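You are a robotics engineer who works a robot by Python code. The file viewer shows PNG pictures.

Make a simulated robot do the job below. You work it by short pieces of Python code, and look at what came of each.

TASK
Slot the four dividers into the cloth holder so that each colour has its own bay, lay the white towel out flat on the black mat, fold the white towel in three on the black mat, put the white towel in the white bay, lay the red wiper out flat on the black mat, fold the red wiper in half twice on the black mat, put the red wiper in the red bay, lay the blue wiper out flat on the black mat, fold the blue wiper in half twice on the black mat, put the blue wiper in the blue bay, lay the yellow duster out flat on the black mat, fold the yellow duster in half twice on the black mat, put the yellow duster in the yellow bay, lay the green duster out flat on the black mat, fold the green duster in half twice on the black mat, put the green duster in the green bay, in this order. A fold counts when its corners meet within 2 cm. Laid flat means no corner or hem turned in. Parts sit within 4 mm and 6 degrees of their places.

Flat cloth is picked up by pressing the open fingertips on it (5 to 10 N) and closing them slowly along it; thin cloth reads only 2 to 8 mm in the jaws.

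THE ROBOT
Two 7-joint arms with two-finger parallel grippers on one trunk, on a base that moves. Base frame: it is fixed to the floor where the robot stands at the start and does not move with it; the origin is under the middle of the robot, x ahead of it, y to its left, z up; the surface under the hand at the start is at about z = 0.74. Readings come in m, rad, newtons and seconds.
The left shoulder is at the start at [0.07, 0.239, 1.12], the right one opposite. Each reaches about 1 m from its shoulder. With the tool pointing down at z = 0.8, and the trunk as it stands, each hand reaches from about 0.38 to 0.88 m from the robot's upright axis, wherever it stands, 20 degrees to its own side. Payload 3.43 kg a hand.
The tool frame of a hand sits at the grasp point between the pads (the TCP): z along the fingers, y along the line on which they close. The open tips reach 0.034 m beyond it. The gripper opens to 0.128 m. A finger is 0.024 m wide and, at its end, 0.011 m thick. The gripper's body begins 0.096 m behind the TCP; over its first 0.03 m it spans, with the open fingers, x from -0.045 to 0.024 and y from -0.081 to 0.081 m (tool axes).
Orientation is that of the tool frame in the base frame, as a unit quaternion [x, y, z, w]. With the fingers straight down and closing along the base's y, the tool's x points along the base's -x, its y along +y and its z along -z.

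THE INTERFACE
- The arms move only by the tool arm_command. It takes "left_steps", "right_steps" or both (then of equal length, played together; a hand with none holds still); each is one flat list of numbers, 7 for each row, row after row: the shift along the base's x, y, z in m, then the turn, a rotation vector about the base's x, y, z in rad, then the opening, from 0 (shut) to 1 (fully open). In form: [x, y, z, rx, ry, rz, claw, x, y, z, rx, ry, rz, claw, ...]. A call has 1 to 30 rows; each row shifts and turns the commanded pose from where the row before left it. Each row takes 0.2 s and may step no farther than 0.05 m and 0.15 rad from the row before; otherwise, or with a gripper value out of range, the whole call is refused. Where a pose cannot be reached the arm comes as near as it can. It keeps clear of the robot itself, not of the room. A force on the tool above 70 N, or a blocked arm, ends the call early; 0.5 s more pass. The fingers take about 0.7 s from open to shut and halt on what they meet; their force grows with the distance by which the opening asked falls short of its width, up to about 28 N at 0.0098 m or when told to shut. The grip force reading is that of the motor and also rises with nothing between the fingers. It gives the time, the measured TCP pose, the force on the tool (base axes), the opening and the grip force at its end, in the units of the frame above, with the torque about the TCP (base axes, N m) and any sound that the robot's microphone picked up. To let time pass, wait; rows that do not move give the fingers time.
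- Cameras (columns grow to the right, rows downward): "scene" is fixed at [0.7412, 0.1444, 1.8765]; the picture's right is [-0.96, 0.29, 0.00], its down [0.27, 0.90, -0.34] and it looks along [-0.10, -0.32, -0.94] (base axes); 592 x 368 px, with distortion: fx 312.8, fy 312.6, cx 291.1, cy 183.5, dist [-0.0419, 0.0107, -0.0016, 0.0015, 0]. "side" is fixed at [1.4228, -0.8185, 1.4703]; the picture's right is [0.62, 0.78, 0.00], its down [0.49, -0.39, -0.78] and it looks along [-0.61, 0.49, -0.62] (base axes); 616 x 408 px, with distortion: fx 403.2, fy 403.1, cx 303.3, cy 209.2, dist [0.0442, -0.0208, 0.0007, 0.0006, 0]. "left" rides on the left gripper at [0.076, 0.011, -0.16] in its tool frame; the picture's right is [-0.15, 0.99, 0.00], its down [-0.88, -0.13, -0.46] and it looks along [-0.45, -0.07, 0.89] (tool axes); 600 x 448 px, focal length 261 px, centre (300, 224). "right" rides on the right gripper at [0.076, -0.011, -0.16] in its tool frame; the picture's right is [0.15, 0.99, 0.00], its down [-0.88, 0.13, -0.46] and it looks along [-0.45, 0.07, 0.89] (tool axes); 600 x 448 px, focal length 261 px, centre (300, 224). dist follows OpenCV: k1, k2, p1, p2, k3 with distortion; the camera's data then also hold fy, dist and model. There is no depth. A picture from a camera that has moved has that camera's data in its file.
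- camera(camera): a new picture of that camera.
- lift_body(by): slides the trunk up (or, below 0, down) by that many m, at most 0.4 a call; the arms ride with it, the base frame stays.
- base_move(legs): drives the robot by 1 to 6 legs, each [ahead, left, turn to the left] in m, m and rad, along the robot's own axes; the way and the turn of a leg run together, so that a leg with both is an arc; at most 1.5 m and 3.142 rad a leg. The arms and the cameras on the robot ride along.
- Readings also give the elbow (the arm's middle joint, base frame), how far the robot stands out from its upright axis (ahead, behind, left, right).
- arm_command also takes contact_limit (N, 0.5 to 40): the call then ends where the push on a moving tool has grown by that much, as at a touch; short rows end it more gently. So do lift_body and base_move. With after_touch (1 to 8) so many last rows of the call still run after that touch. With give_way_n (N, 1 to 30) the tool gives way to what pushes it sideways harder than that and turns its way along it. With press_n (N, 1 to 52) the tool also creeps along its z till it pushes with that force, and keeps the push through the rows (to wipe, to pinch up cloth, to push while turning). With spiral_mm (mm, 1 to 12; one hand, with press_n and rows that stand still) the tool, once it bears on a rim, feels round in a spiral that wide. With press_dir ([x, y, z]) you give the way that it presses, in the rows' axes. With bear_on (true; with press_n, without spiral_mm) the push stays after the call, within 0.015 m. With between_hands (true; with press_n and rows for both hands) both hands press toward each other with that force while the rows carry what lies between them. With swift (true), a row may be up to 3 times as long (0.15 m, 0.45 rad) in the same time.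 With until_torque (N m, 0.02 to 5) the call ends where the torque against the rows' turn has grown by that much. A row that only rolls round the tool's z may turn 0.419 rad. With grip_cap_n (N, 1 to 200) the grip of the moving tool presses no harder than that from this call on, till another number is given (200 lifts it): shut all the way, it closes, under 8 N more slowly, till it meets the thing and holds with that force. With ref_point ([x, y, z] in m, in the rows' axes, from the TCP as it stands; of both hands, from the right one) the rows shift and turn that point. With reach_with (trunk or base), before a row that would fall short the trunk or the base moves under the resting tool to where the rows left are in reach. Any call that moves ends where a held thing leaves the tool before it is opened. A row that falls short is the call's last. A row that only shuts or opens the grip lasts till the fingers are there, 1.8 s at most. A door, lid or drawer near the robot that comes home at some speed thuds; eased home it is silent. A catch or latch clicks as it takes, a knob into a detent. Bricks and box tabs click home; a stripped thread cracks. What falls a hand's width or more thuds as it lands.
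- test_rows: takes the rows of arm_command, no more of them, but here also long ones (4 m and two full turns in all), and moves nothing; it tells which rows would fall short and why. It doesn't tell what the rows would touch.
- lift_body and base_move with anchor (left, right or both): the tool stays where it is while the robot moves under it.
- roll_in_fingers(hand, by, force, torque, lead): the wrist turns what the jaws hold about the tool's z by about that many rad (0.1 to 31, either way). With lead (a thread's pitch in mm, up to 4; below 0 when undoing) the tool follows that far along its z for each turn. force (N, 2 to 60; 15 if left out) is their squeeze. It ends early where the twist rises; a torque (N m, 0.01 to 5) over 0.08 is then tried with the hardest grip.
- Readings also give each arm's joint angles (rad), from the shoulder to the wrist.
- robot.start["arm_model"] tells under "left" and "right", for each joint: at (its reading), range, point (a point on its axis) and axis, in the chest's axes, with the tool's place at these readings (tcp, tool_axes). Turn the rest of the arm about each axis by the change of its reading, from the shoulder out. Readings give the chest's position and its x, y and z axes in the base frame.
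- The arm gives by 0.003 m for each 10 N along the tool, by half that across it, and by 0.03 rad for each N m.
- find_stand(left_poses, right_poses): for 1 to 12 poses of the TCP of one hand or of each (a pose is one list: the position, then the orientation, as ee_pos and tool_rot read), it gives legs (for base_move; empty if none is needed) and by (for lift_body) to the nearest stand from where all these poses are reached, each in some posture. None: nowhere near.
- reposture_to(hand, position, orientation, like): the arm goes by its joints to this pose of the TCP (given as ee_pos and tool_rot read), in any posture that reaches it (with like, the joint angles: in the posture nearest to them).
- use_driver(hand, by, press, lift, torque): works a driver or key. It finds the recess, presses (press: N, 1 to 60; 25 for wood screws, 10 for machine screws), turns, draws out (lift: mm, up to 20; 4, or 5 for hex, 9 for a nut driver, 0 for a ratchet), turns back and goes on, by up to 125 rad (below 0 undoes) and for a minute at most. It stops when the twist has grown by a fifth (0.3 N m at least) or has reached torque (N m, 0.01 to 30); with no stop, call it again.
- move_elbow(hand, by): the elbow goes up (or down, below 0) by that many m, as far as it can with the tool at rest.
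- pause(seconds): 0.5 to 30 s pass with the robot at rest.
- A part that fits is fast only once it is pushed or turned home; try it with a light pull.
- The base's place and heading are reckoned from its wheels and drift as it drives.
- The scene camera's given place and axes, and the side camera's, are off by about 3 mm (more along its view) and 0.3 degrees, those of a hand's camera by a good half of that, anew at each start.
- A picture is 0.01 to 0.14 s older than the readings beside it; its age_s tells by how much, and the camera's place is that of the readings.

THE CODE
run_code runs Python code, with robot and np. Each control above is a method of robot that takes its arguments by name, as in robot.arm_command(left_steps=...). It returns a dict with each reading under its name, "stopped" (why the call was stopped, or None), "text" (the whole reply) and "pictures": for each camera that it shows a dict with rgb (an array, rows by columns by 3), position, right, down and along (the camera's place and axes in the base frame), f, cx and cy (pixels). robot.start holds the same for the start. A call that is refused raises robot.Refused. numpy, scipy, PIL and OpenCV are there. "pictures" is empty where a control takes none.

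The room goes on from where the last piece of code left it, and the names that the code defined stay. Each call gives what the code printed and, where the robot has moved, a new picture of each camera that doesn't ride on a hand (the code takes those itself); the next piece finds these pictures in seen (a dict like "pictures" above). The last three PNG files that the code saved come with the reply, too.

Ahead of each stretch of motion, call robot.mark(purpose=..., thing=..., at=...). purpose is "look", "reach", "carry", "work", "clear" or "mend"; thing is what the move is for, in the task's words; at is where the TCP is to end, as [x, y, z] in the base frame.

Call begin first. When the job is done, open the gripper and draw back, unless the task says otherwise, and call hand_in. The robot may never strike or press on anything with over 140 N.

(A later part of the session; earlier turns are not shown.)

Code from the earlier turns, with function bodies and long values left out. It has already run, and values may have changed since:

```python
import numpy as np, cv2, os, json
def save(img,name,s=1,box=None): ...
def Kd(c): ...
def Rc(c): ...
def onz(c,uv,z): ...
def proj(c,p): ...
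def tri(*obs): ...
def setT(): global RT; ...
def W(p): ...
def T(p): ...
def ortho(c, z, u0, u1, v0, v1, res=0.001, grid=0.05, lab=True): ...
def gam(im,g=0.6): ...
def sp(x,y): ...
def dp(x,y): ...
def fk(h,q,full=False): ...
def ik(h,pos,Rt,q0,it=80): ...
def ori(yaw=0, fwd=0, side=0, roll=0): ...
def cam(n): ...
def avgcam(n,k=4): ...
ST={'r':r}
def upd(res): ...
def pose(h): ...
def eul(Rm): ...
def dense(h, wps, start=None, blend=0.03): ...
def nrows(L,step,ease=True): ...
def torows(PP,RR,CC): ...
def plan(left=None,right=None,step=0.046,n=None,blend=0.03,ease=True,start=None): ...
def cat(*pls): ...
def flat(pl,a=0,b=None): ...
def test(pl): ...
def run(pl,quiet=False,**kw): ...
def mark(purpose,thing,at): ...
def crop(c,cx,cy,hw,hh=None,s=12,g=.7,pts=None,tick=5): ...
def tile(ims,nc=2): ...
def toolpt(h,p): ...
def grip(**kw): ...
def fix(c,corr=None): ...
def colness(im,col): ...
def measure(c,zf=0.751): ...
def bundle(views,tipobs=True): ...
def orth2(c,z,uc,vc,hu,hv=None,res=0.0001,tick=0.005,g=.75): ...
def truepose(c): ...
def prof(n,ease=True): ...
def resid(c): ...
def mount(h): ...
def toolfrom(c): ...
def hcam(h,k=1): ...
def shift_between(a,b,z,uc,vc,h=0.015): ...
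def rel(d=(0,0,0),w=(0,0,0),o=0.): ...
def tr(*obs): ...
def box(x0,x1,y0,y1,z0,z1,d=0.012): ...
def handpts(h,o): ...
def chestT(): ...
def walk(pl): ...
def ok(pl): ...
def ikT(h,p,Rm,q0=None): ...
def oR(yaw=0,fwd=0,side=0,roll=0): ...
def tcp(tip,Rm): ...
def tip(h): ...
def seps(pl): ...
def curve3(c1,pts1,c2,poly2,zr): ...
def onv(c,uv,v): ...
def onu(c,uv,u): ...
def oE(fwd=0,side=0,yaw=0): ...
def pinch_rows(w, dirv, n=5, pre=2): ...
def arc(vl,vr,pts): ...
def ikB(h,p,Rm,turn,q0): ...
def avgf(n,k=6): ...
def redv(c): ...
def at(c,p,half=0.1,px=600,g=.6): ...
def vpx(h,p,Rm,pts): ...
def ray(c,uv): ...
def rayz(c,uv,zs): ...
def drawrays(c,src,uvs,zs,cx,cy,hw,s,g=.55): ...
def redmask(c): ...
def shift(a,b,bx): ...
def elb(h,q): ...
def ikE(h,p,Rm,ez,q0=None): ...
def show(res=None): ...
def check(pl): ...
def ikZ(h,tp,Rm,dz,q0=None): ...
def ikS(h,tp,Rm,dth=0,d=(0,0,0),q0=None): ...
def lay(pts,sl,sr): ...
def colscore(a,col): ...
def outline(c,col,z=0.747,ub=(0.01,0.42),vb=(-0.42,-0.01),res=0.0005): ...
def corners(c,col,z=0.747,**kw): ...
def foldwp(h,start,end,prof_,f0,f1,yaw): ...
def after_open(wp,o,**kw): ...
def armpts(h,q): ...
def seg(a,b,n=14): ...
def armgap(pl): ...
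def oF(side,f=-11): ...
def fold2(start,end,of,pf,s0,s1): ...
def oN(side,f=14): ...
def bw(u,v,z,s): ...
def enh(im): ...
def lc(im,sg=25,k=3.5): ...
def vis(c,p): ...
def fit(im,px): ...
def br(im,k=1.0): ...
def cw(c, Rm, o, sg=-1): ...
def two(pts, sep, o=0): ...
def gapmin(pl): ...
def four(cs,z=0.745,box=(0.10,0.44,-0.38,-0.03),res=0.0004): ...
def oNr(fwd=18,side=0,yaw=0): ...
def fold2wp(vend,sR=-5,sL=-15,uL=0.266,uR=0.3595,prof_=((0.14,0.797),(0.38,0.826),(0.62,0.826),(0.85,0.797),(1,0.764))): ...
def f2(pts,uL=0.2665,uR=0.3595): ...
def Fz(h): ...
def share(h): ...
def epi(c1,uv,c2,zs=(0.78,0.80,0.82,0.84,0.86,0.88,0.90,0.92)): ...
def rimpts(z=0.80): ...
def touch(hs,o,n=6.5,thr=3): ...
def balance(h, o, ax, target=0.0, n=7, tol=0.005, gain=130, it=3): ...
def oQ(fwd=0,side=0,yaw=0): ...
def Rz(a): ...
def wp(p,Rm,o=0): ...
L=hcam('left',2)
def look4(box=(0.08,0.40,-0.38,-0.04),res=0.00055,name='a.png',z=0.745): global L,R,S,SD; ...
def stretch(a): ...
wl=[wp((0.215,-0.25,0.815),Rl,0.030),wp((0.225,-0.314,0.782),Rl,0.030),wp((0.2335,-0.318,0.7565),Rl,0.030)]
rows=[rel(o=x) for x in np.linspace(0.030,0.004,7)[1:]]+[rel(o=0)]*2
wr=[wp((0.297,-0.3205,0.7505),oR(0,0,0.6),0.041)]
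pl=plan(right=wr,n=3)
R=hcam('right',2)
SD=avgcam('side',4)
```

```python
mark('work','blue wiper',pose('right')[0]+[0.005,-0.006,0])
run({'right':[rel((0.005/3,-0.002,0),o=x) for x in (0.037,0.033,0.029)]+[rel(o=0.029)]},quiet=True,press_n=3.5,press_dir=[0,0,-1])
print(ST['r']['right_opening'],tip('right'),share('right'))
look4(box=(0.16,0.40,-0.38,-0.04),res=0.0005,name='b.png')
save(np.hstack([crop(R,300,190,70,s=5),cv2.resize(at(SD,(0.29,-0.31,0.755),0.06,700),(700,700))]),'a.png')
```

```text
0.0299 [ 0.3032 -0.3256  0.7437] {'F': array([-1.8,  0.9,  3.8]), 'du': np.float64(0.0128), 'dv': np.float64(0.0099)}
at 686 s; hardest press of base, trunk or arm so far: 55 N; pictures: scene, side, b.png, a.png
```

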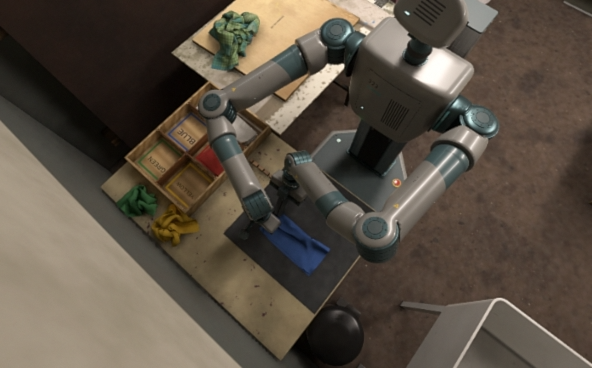

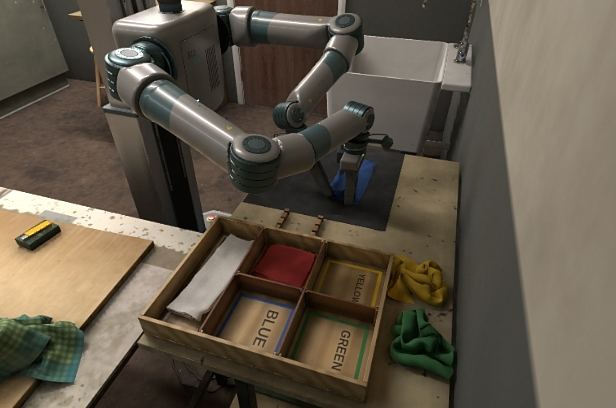

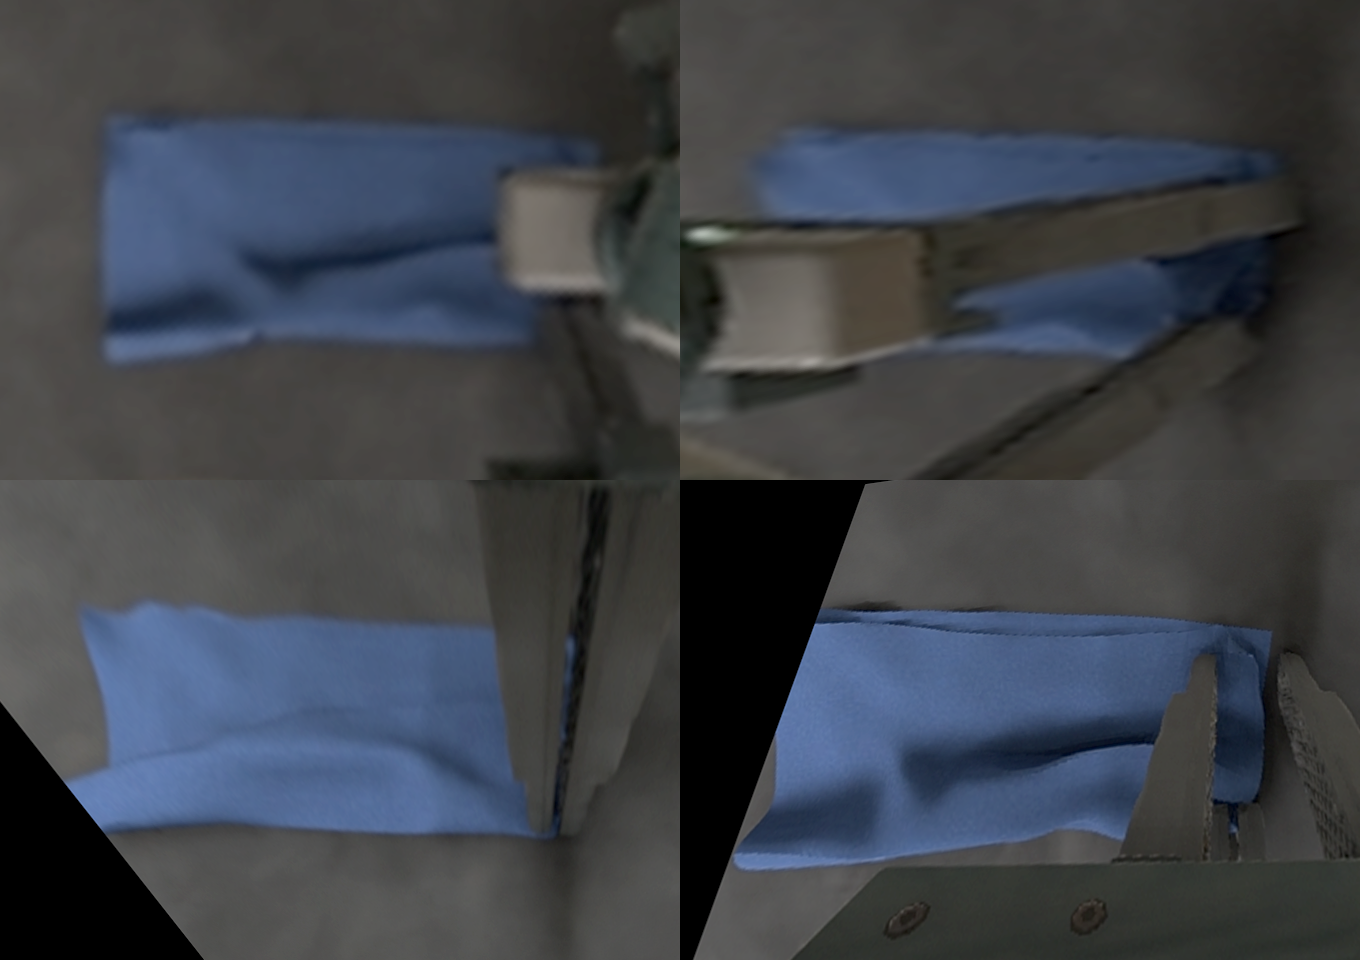

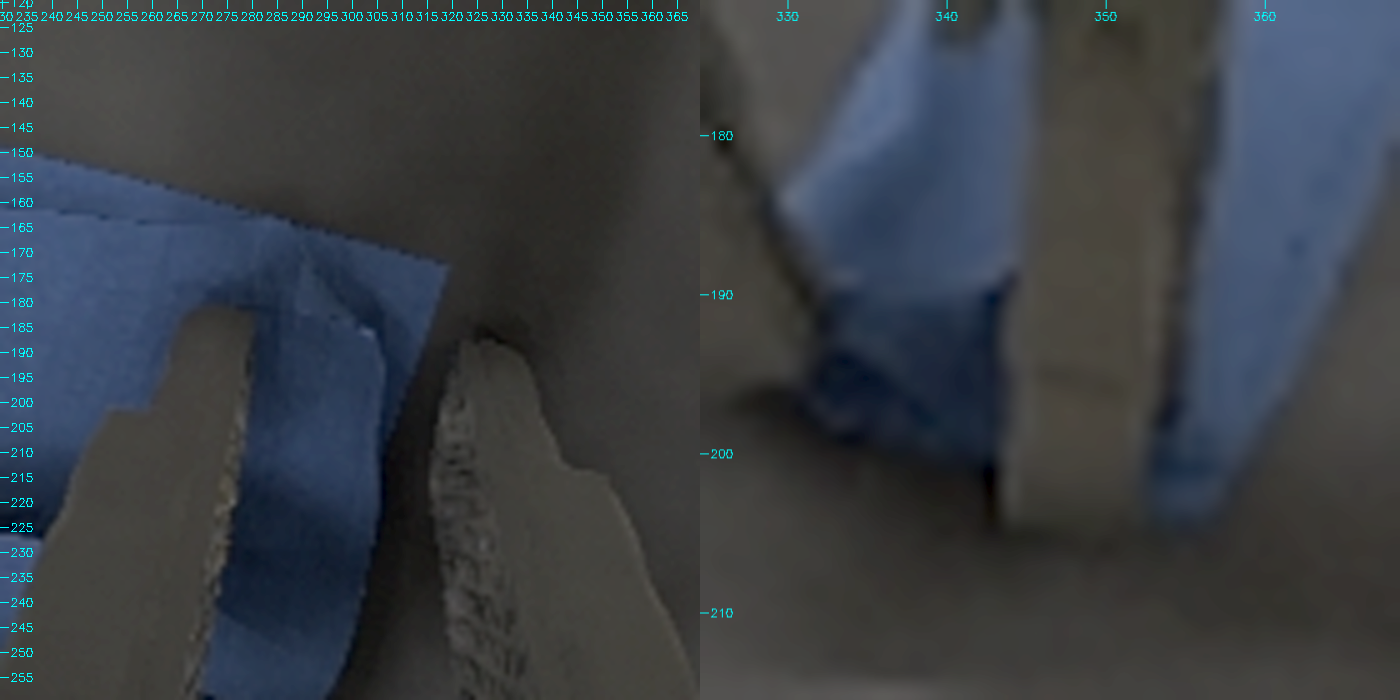

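```python
mark('work','blue wiper',pose('left')[0]+[0.003,0.006,0.018])
pl={'left':[rel((0.0005,0.001,0.003)),rel((0.001,0.002,0.006)),rel((0.001,0.002,0.006)),rel((0.0005,0.001,0.003))]}
print(ok(pl))
run(pl,quiet=True)
print(ST['r']['left_opening'],tip('left'),share('left')['F'],tip('right'),share('right'))
look4(box=(0.16,0.40,-0.38,-0.04),res=0.0005,name='b.png')
SD=avgcam('side',10)
save(np.hstack([crop(R,300,205,70,s=5),cv2.resize(at(SD,(0.29,-0.31,0.755),0.06,700),(700,700))]),'a.png')
save(crop(L,295,215,70,s=5),'c.png')
```

```text
hands apart (0.034, 4) max u {'left': 0.25, 'right': 0.404} body z {'left': 0.849, 'right': 0.872} finger z {'left': 0.742, 'right': 0.743}
 | left elbow z>=1.12 margin (0.4, 2) q [ 1.67  0.02 -1.95  1.93  1.12 -1.4   2.03]
rows 4 | every row is in reach
True
0.0011 [ 0.2381 -0.3109  0.7638] [ 0.5 -0.2  0.6] [ 0.3033 -0.3256  0.7437] {'F': array([-0.7,  0.6,  4.4]), 'du': np.float64(0.0041), 'dv': np.float64(0.0175)}
at 687 s; hardest press of base, trunk or arm so far: 55 N; pictures: scene, side, b.png, a.png, c.png
```

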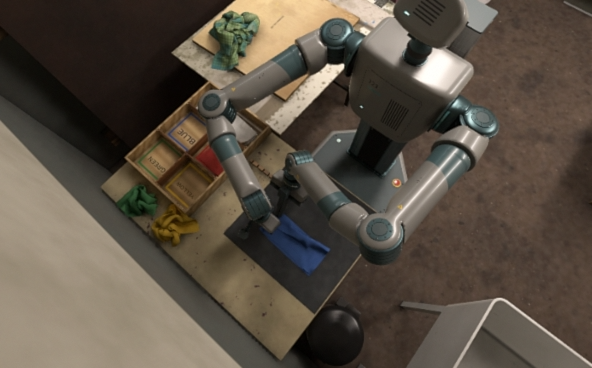

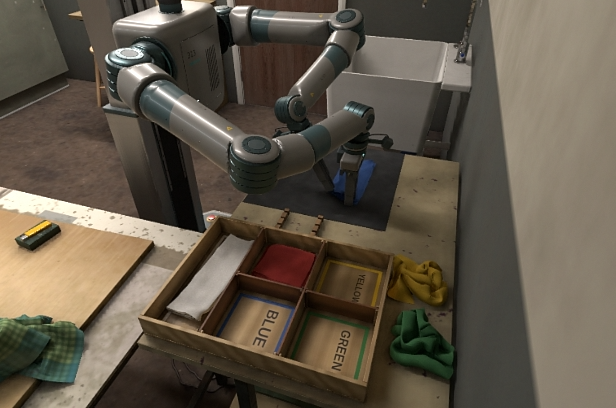

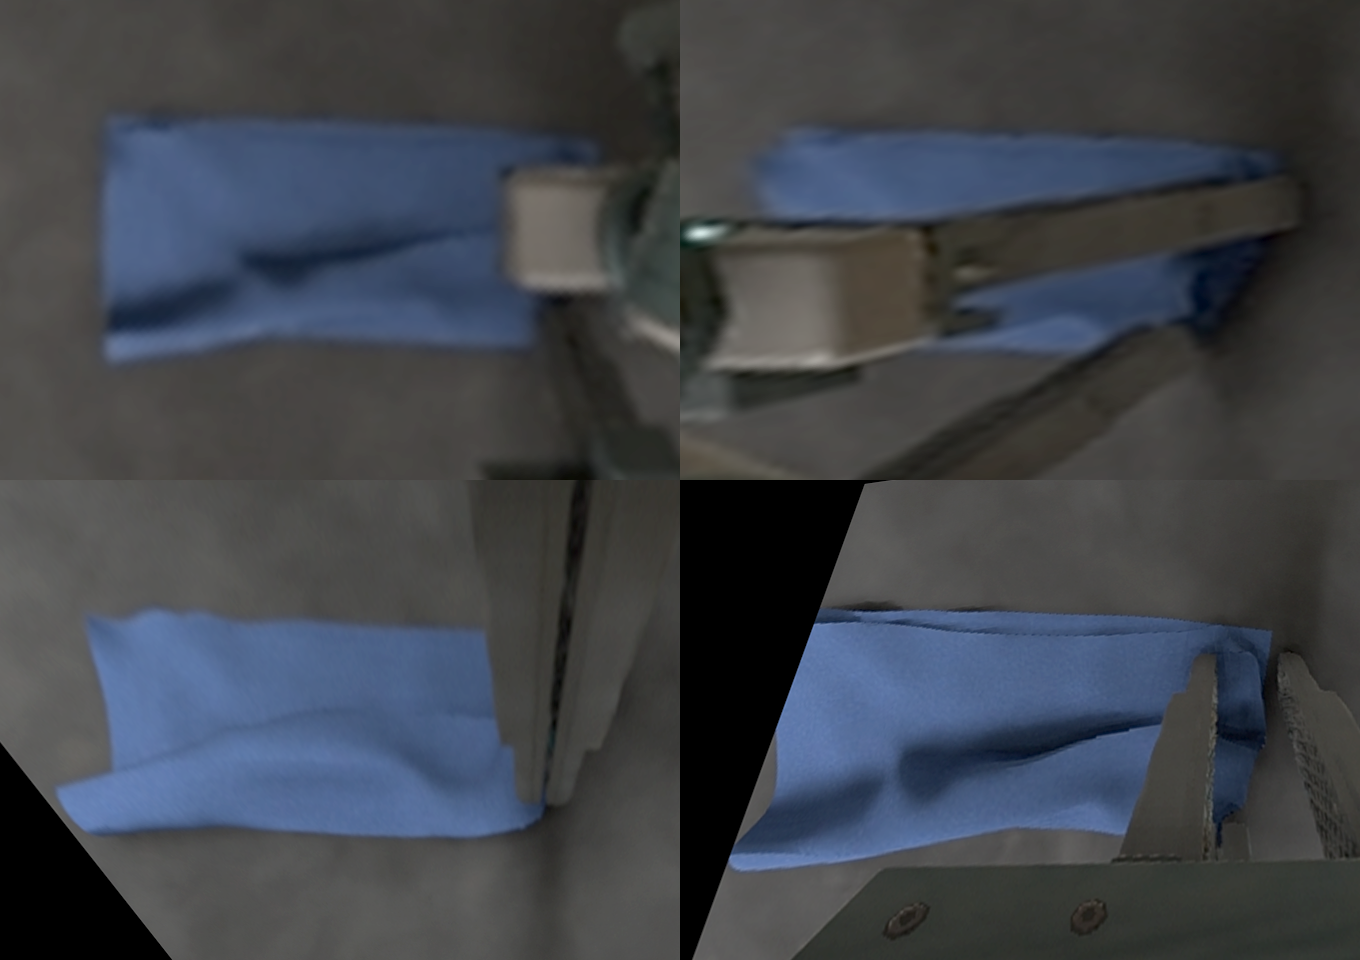

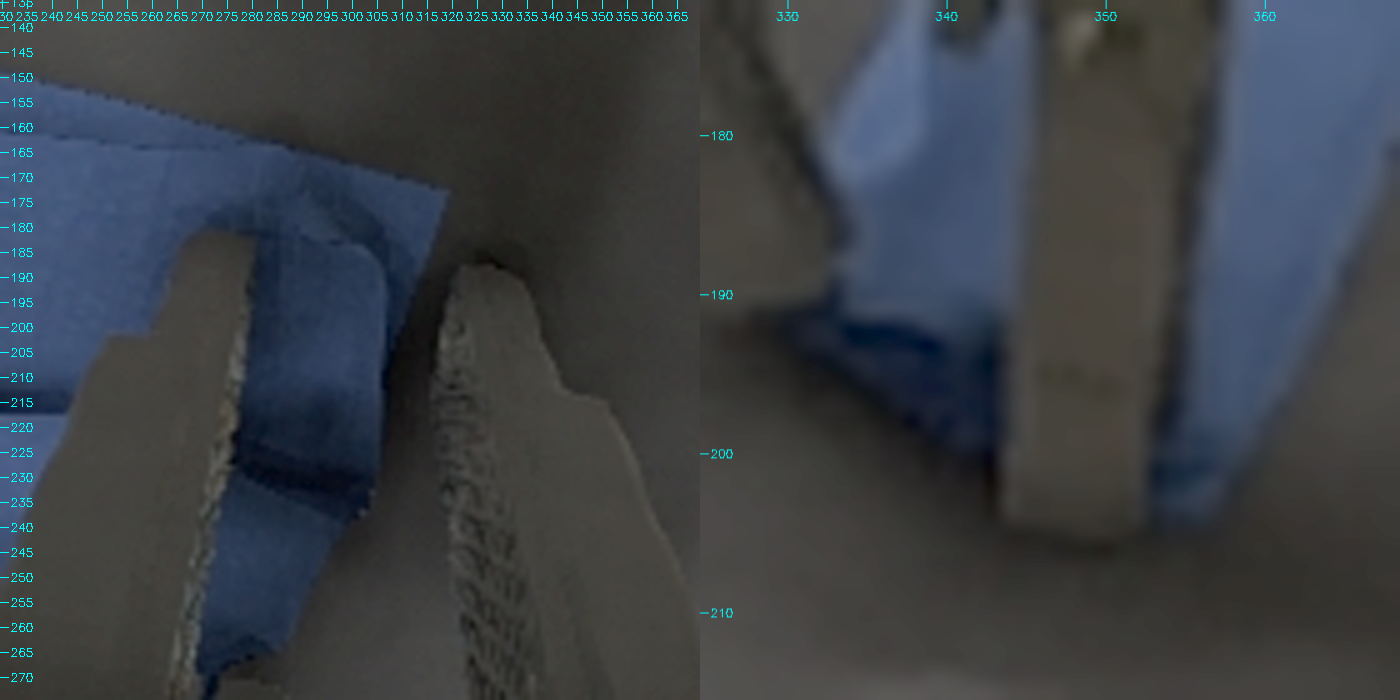

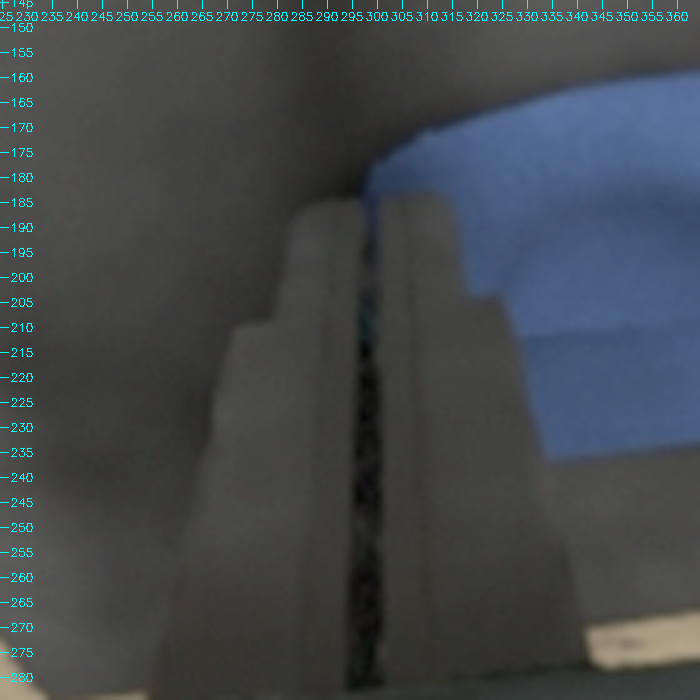

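```python
mark('work','blue wiper',pose('left')[0]+[0.002,0.008,0.012])
pl={'left':[rel((0.0005,0.002,0.003)),rel((0.001,0.004,0.006)),rel((0.0005,0.002,0.003))]}
run(pl,quiet=True)
print(ST['r']['left_opening'],tip('left'),share('left')['F'],tip('right'),share('right'))
R=hcam('right',3);L=hcam('left',2)
SD=avgcam('side',10)
save(np.hstack([crop(R,300,205,70,s=5),cv2.resize(at(SD,(0.29,-0.31,0.755),0.06,700),(700,700))]),'a.png')
save(crop(L,295,215,70,s=5),'c.png')
```

```text
0.0011 [ 0.2406 -0.3044  0.7758] [-0.9  0.5 -0.6] [ 0.3033 -0.3256  0.7437] {'F': array([-0.5,  1.6,  4.2]), 'du': np.float64(-0.0049), 'dv': np.float64(0.0157)}
at 688 s; hardest press of base, trunk or arm so far: 55 N; pictures: scene, side, a.png, c.png
```

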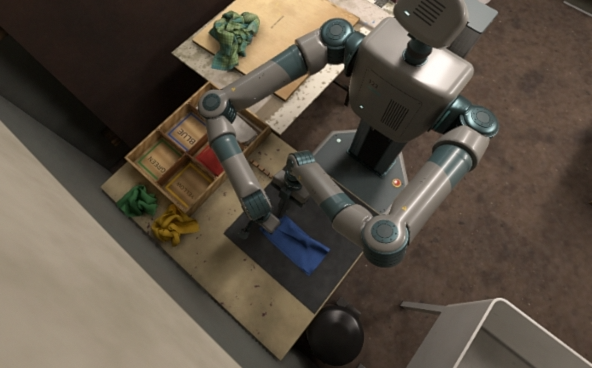

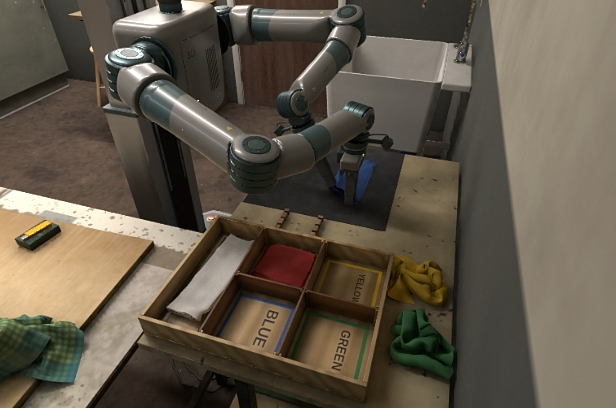

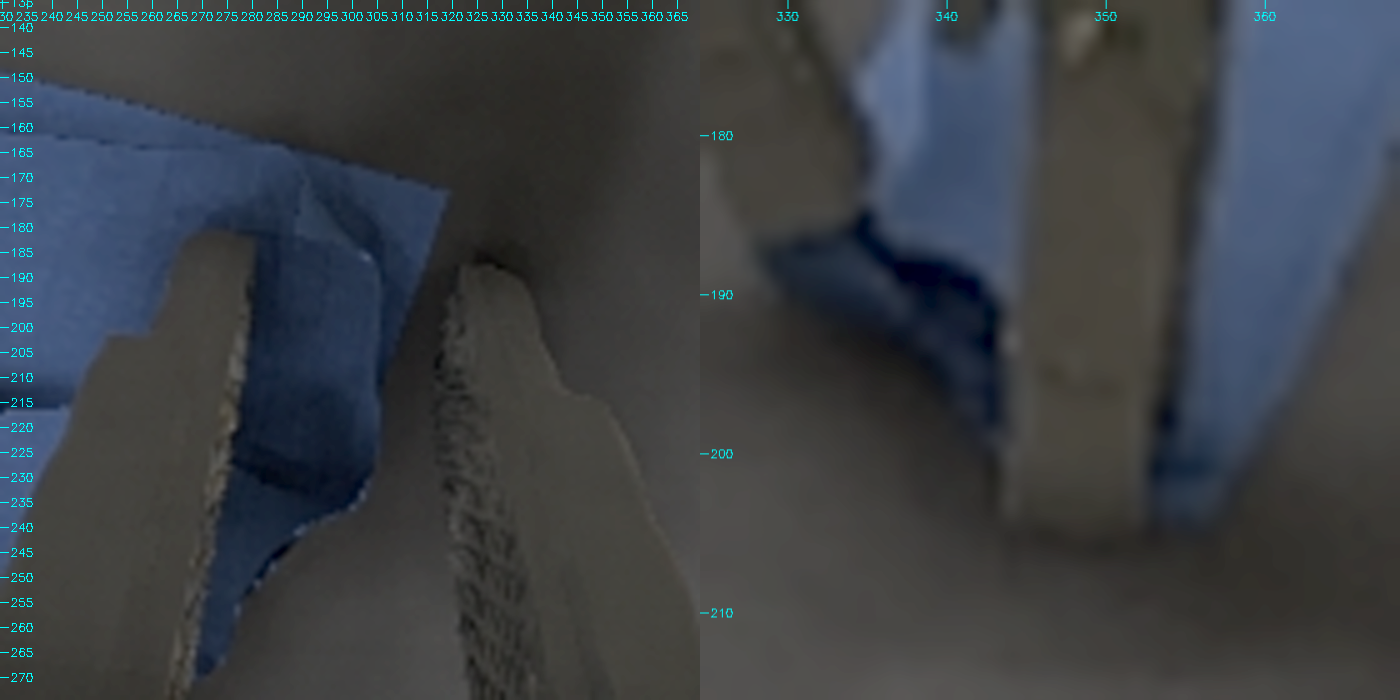

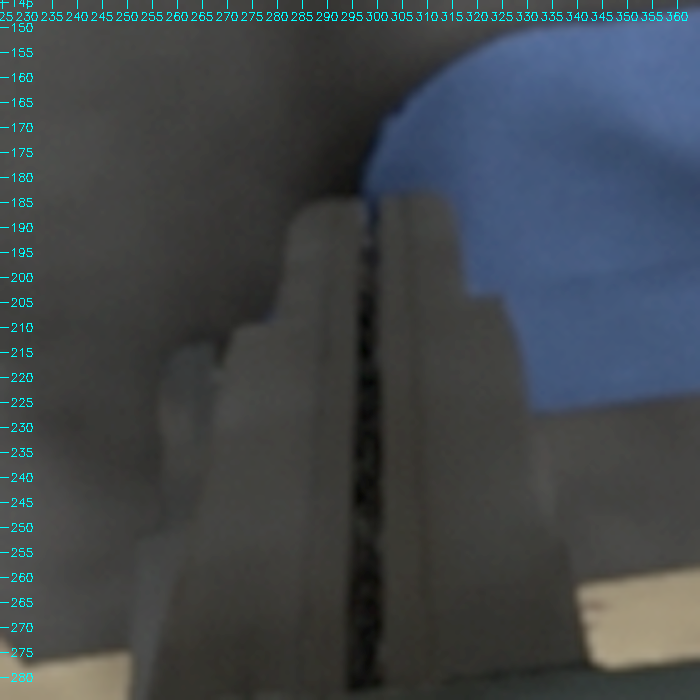

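```python
mark('work','blue wiper',pose('left')[0]+[0.0,0.022,0.003])
pl={'left':[rel((0,0.004,0.001)),rel((0,0.007,0.001)),rel((0,0.007,0.001)),rel((0,0.004,0.0))]}
print(ok(pl))
run(pl,quiet=True)
print(ST['r']['left_opening'],tip('left'),share('left')['F'],tip('right'),share('right'))
R=hcam('right',3);L=hcam('left',2)
SD=avgcam('side',10)
save(np.hstack([crop(R,300,205,70,s=5),cv2.resize(at(SD,(0.29,-0.31,0.755),0.06,700),(700,700))]),'a.png')
save(crop(L,295,215,70,s=5),'c.png')
```

```text
hands apart (0.032, 1) max u {'left': 0.252, 'right': 0.404} body z {'left': 0.877, 'right': 0.872} finger z {'left': 0.77, 'right': 0.743}
 | left elbow z>=1.14 margin (0.45, 2) q [ 1.69  0.1  -1.94  1.99  1.12 -1.41  2.02]
rows 4 | every row is in reach
True
0.0011 [ 0.2417 -0.2811  0.7793] [ 1.6 -1.3 -1.1] [ 0.3032 -0.3253  0.7439] {'F': array([-1.1,  2.3,  4.7]), 'du': np.float64(-0.0054), 'dv': np.float64(0.012)}
at 689 s; hardest press of base, trunk or arm so far: 55 N; pictures: scene, side, a.png, c.png
```

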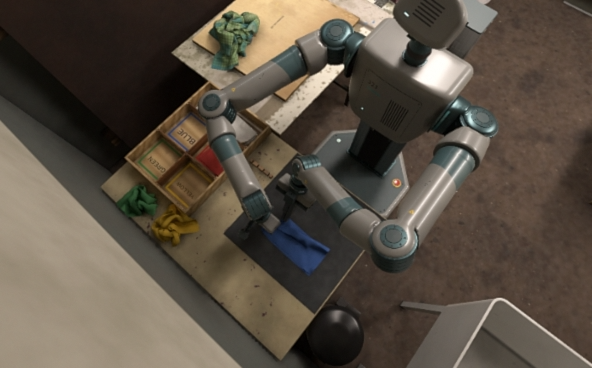

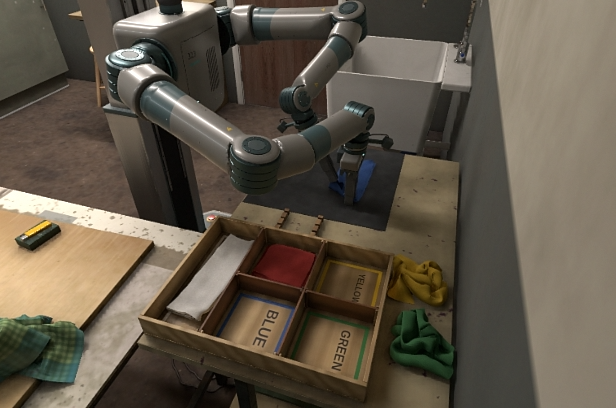

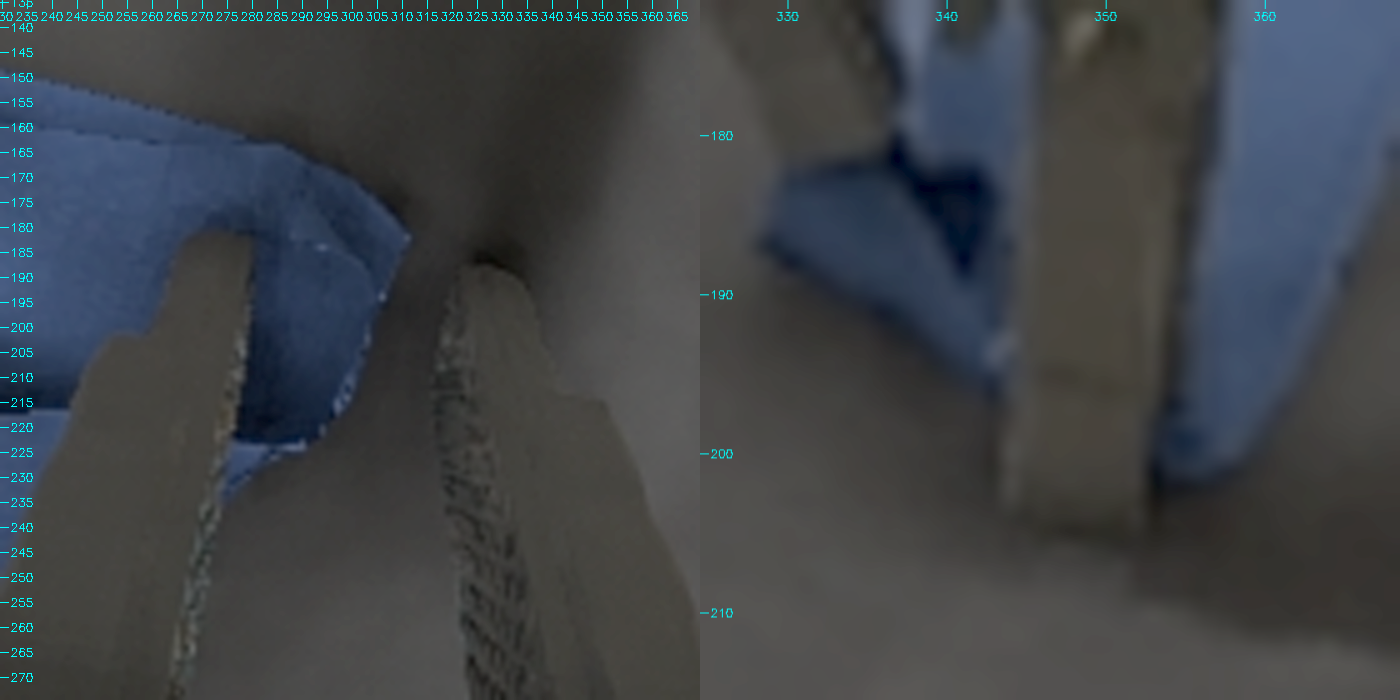

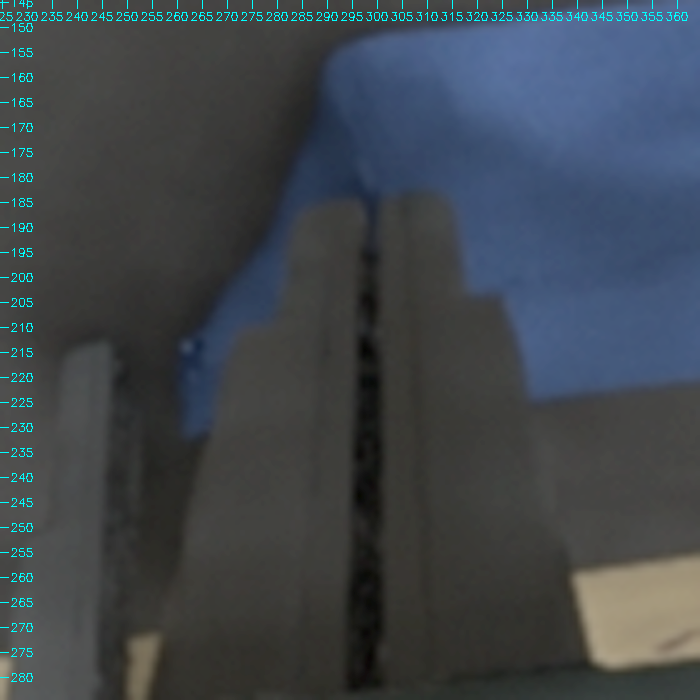

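```python
mark('work','blue wiper',pose('right')[0]+[0,0.012,0])
rows=pinch_rows(0.030,(0,1,0),n=5,pre=0)
run({'right':rows},quiet=True,press_n=4,press_dir=[0,0,-1])
print(ST['r']['left_opening'],ST['r']['right_opening'],share('left')['F'],tip('right'),share('right'))
R=hcam('right',3);L=hcam('left',2)
SD=avgcam('side',10)
save(np.hstack([crop(R,300,190,44,s=8),cv2.resize(at(SD,(0.29,-0.31,0.755),0.06,700),(704,704))]),'a.png')
```

```text
0.0011 0.0024 [ 0.8 -0.4 -0.6] [ 0.3029 -0.3145  0.7442] {'F': array([-1.1, -2.3,  4.3]), 'du': np.float64(-0.0013), 'dv': np.float64(0.0102)}
at 691 s; hardest press of base, trunk or arm so far: 55 N; pictures: scene, side, a.png
```

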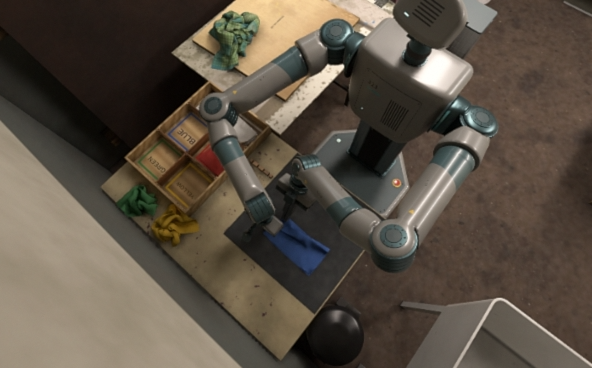

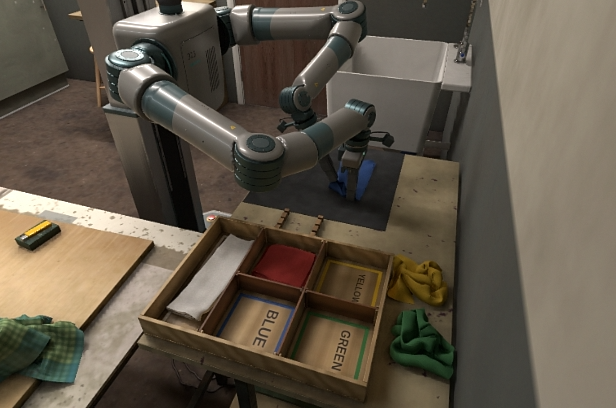

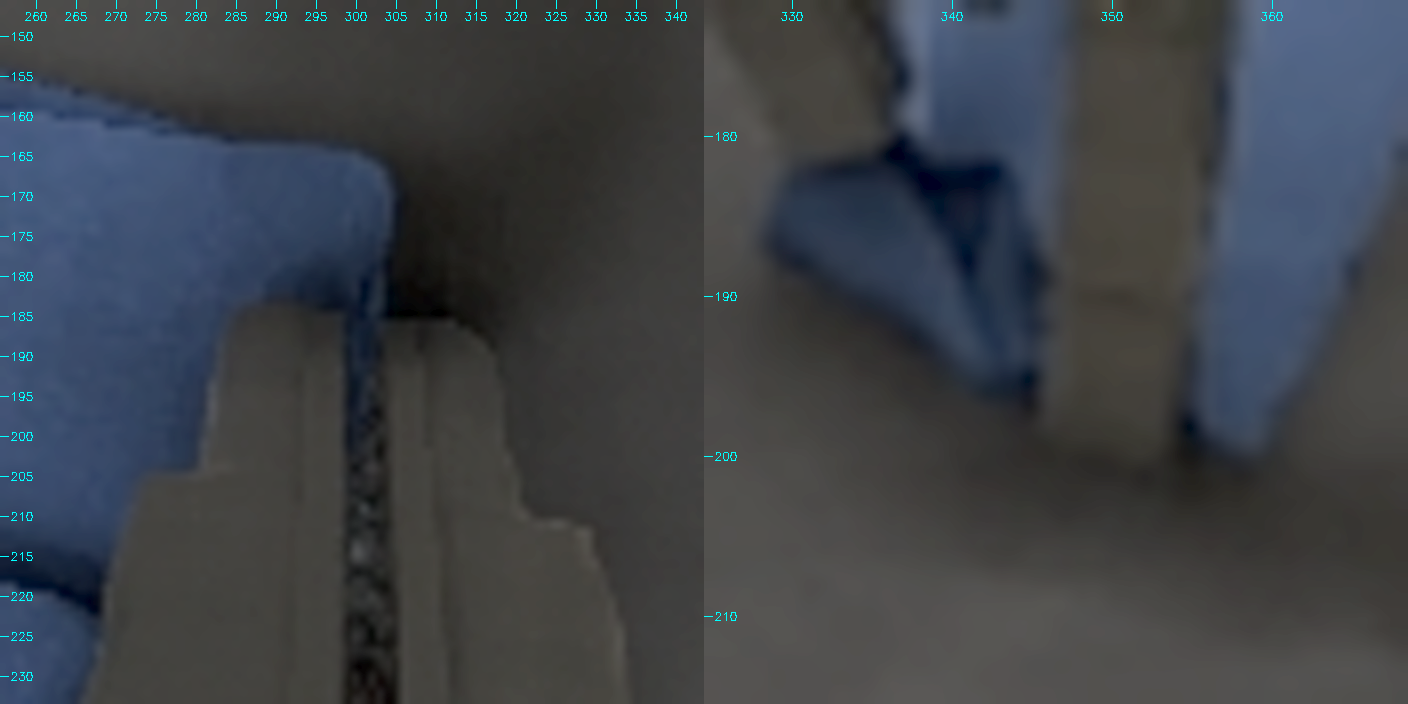

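```python
def f2b(pts):
    wl=[];wr=[]
    for uL,vL,zL,sl,uR,vR,zR,sr in pts:
        wl.append(wp((uL,vL,zL),oNr(26,sl))); wr.append(wp((uR,vR,zR),oR(0,0,sr)))
    return wl,wr
wl,wr=f2b([(0.240,-0.275,0.783,2,0.306,-0.300,0.768,0),(0.241,-0.240,0.797,-4,0.310,-0.255,0.792,-8),(0.243,-0.188,0.800,-12,0.314,-0.200,0.797,-20)])
pl=plan(left=wl,right=wr,step=0.018,blend=0.02)
print(len(pl['left']),ok(pl),gapmin(pl),armgap(pl).min(),seps(pl))
```

```text
hands apart (0.031, 0) max u {'left': 0.255, 'right': 0.414} body z {'left': 0.88, 'right': 0.873} finger z {'left': 0.774, 'right': 0.744}
 | left elbow z>=1.15 margin (0.26, 4) q [ 1.72  0.51 -1.96  2.25  0.94 -1.15  1.89] | right elbow z>=1.03 margin (0.18, 6) q [ 1.51 -0.06 -1.63  1.22 -1.71  1.83  1.26]
rows 11 | every row is in reach
11 True 0.031216424485622157 0.137 [0.079 0.078 0.077 0.076 0.075 0.073 0.073 0.072 0.072 0.072 0.072 0.072]
at 691 s; hardest press of base, trunk or arm so far: 55 N; pictures: scene, side
```

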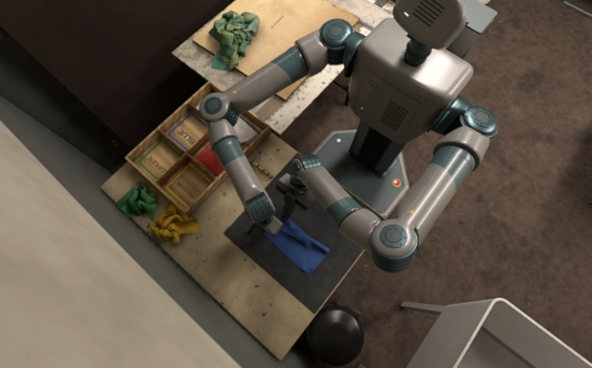

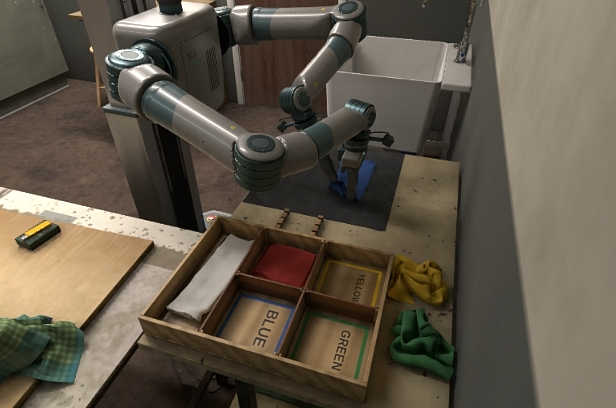

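```python
wl,wr=f2b([(0.240,-0.275,0.783,2,0.306,-0.300,0.768,0),(0.241,-0.240,0.797,-4,0.310,-0.255,0.792,-6),(0.243,-0.188,0.800,-14,0.314,-0.200,0.797,-16)])
pl=plan(left=wl,right=wr,step=0.018,blend=0.02)
print(armgap(pl))
mark('work','blue wiper',wr[-1][0])
run(pl)
look4(box=(0.17,0.39,-0.32,-0.04),res=0.00045,name='b.png')
save(np.hstack([crop(R,300,170,88,s=4),crop(L,300,170,88,s=4)]),'a.png')
save(at(SD,(0.28,-0.2,0.76),0.11,900),'c.png')
```

```text
[0.137 0.139 0.141 0.142 0.142 0.143 0.143 0.142 0.142 0.141 0.141]
t 694.4 stopped None
left [ 0.2277 -0.1818  0.8298] ZYX [ -0.19 -25.97 -14.11] F [-0.1  0.4  0.5] M [0.01 0.   0.04] open 0.0011 gf 28.0 q [ 1.7   0.54 -1.95  2.27  0.92 -1.13  1.88]
right [ 0.3133 -0.1901  0.8287] ZYX [-179.94   -0.03   16.08] F [-0.4 -0.3  0.6] M [ 0.03 -0.02 -0.01] open 0.0024 gf 28.1 q [ 1.54 -0.01 -1.66  1.29 -1.66  1.74  1.29]
  >> left joints allow a turn about the tool's z of: [5.411, -1.92]
  >> right joints allow a turn about the tool's z of: [1.745, -4.189]
  >> hardest press of base, trunk or arm so far: 55 N
  >> stops so far: 1
elbows [0.142 0.195 1.144] [ 0.187 -0.437  1.09 ]
at 694 s; hardest press of base, trunk or arm so far: 55 N; pictures: scene, side, b.png, a.png, c.png
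```

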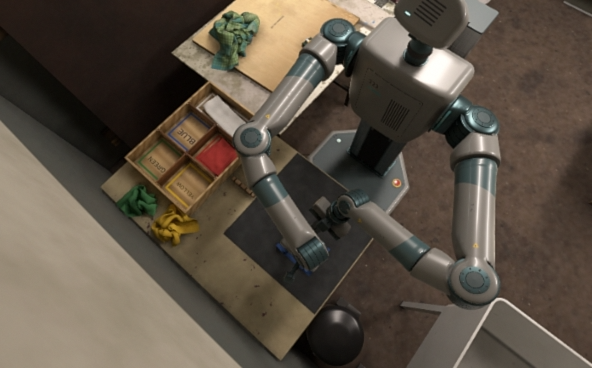

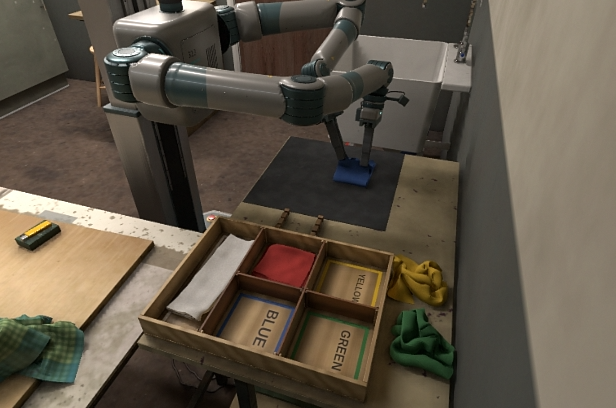

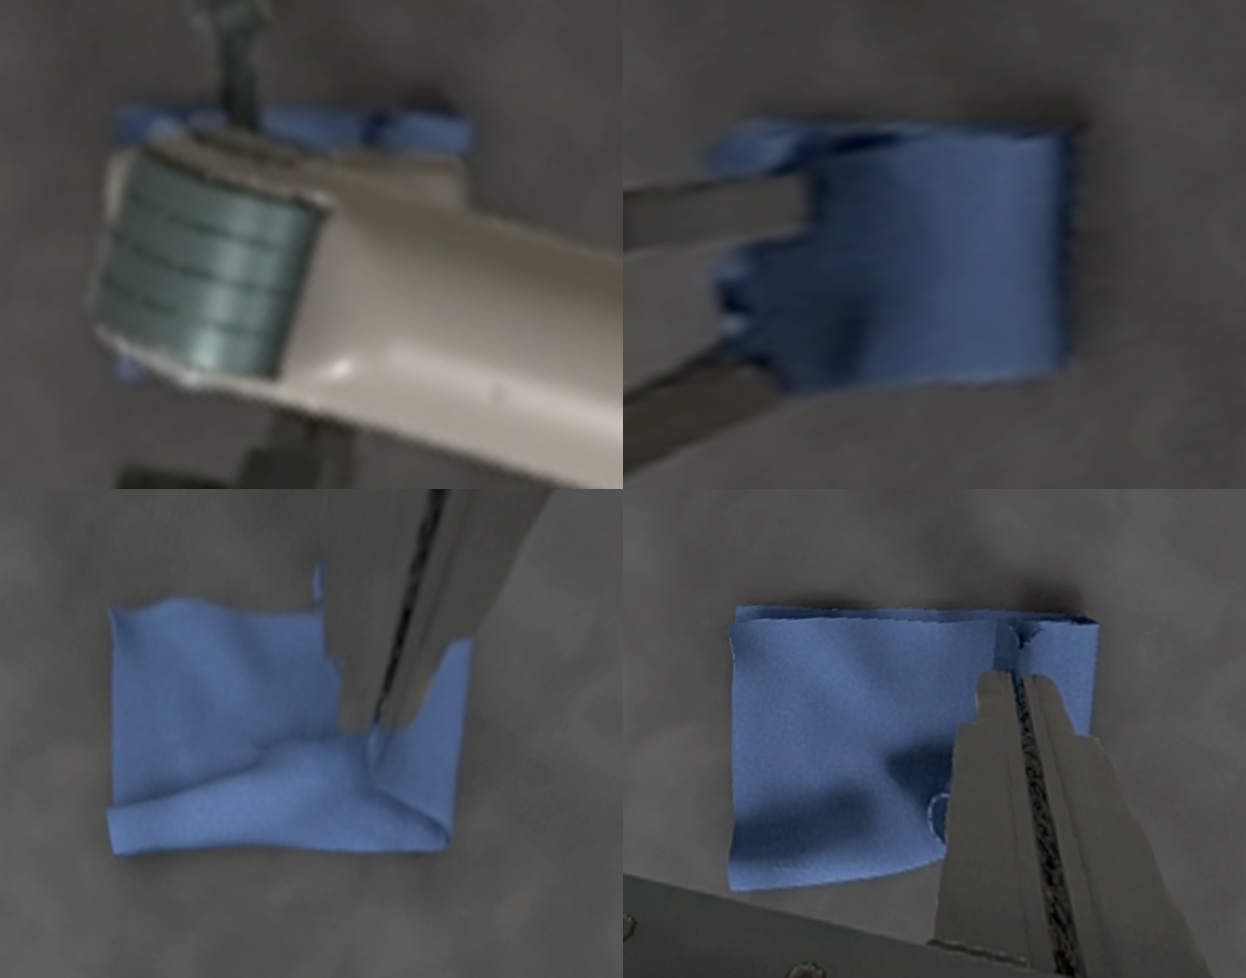

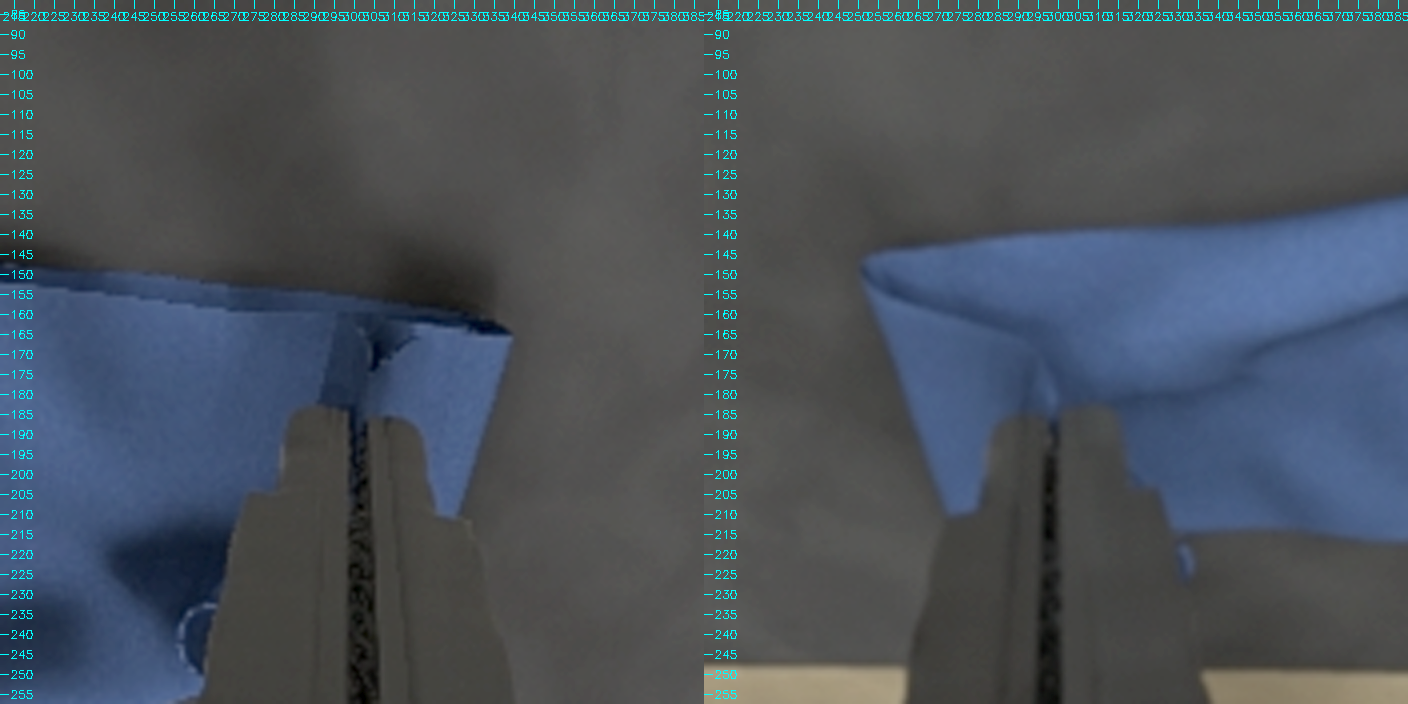

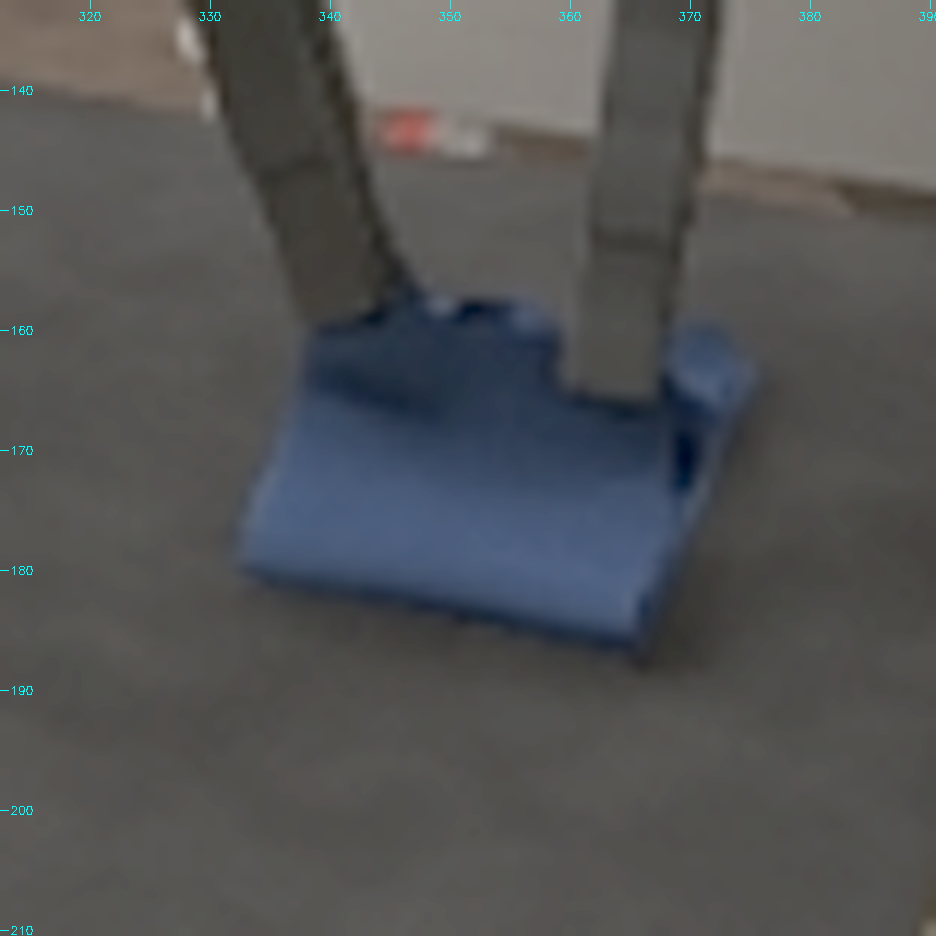

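```python
R2=hcam('right',8); L2=hcam('left',6); S2=avgcam('scene',8)
save(np.hstack([stretch(crop(R2,302,178,22,s=16,g=.6)),stretch(crop(L2,328,222,22,s=16,g=.6))]),'a.png')
p=tip('right'); Rm=pose('right')[1]
for nm,q in dict(padfar_tip=p+0.012*Rm[:,0],padfar_top=p+0.012*Rm[:,0]-0.022*Rm[:,2],corner=p+0.024*Rm[:,0]-0.022*Rm[:,2],cornerbase=p+0.024*Rm[:,0]).items():
    print(nm,proj(fix(R2),W(q)).round(1),proj(fix(L2),W(q)).round(1),proj(fix(SD),W(q)).round(1))
```

```text
padfar_tip [301.8 184.8] [309.3 248.2] [367.9 165.6]
padfar_top [302.1 195. ] [312.4 266.5] [369.  158.8]
corner [304.8 178.6] [314.8 271.7] [372.9 159.4]
cornerbase [304.2 169.7] [311.7 253.8] [371.8 166.2]
at 694 s; hardest press of base, trunk or arm so far: 55 N; pictures: a.png
```

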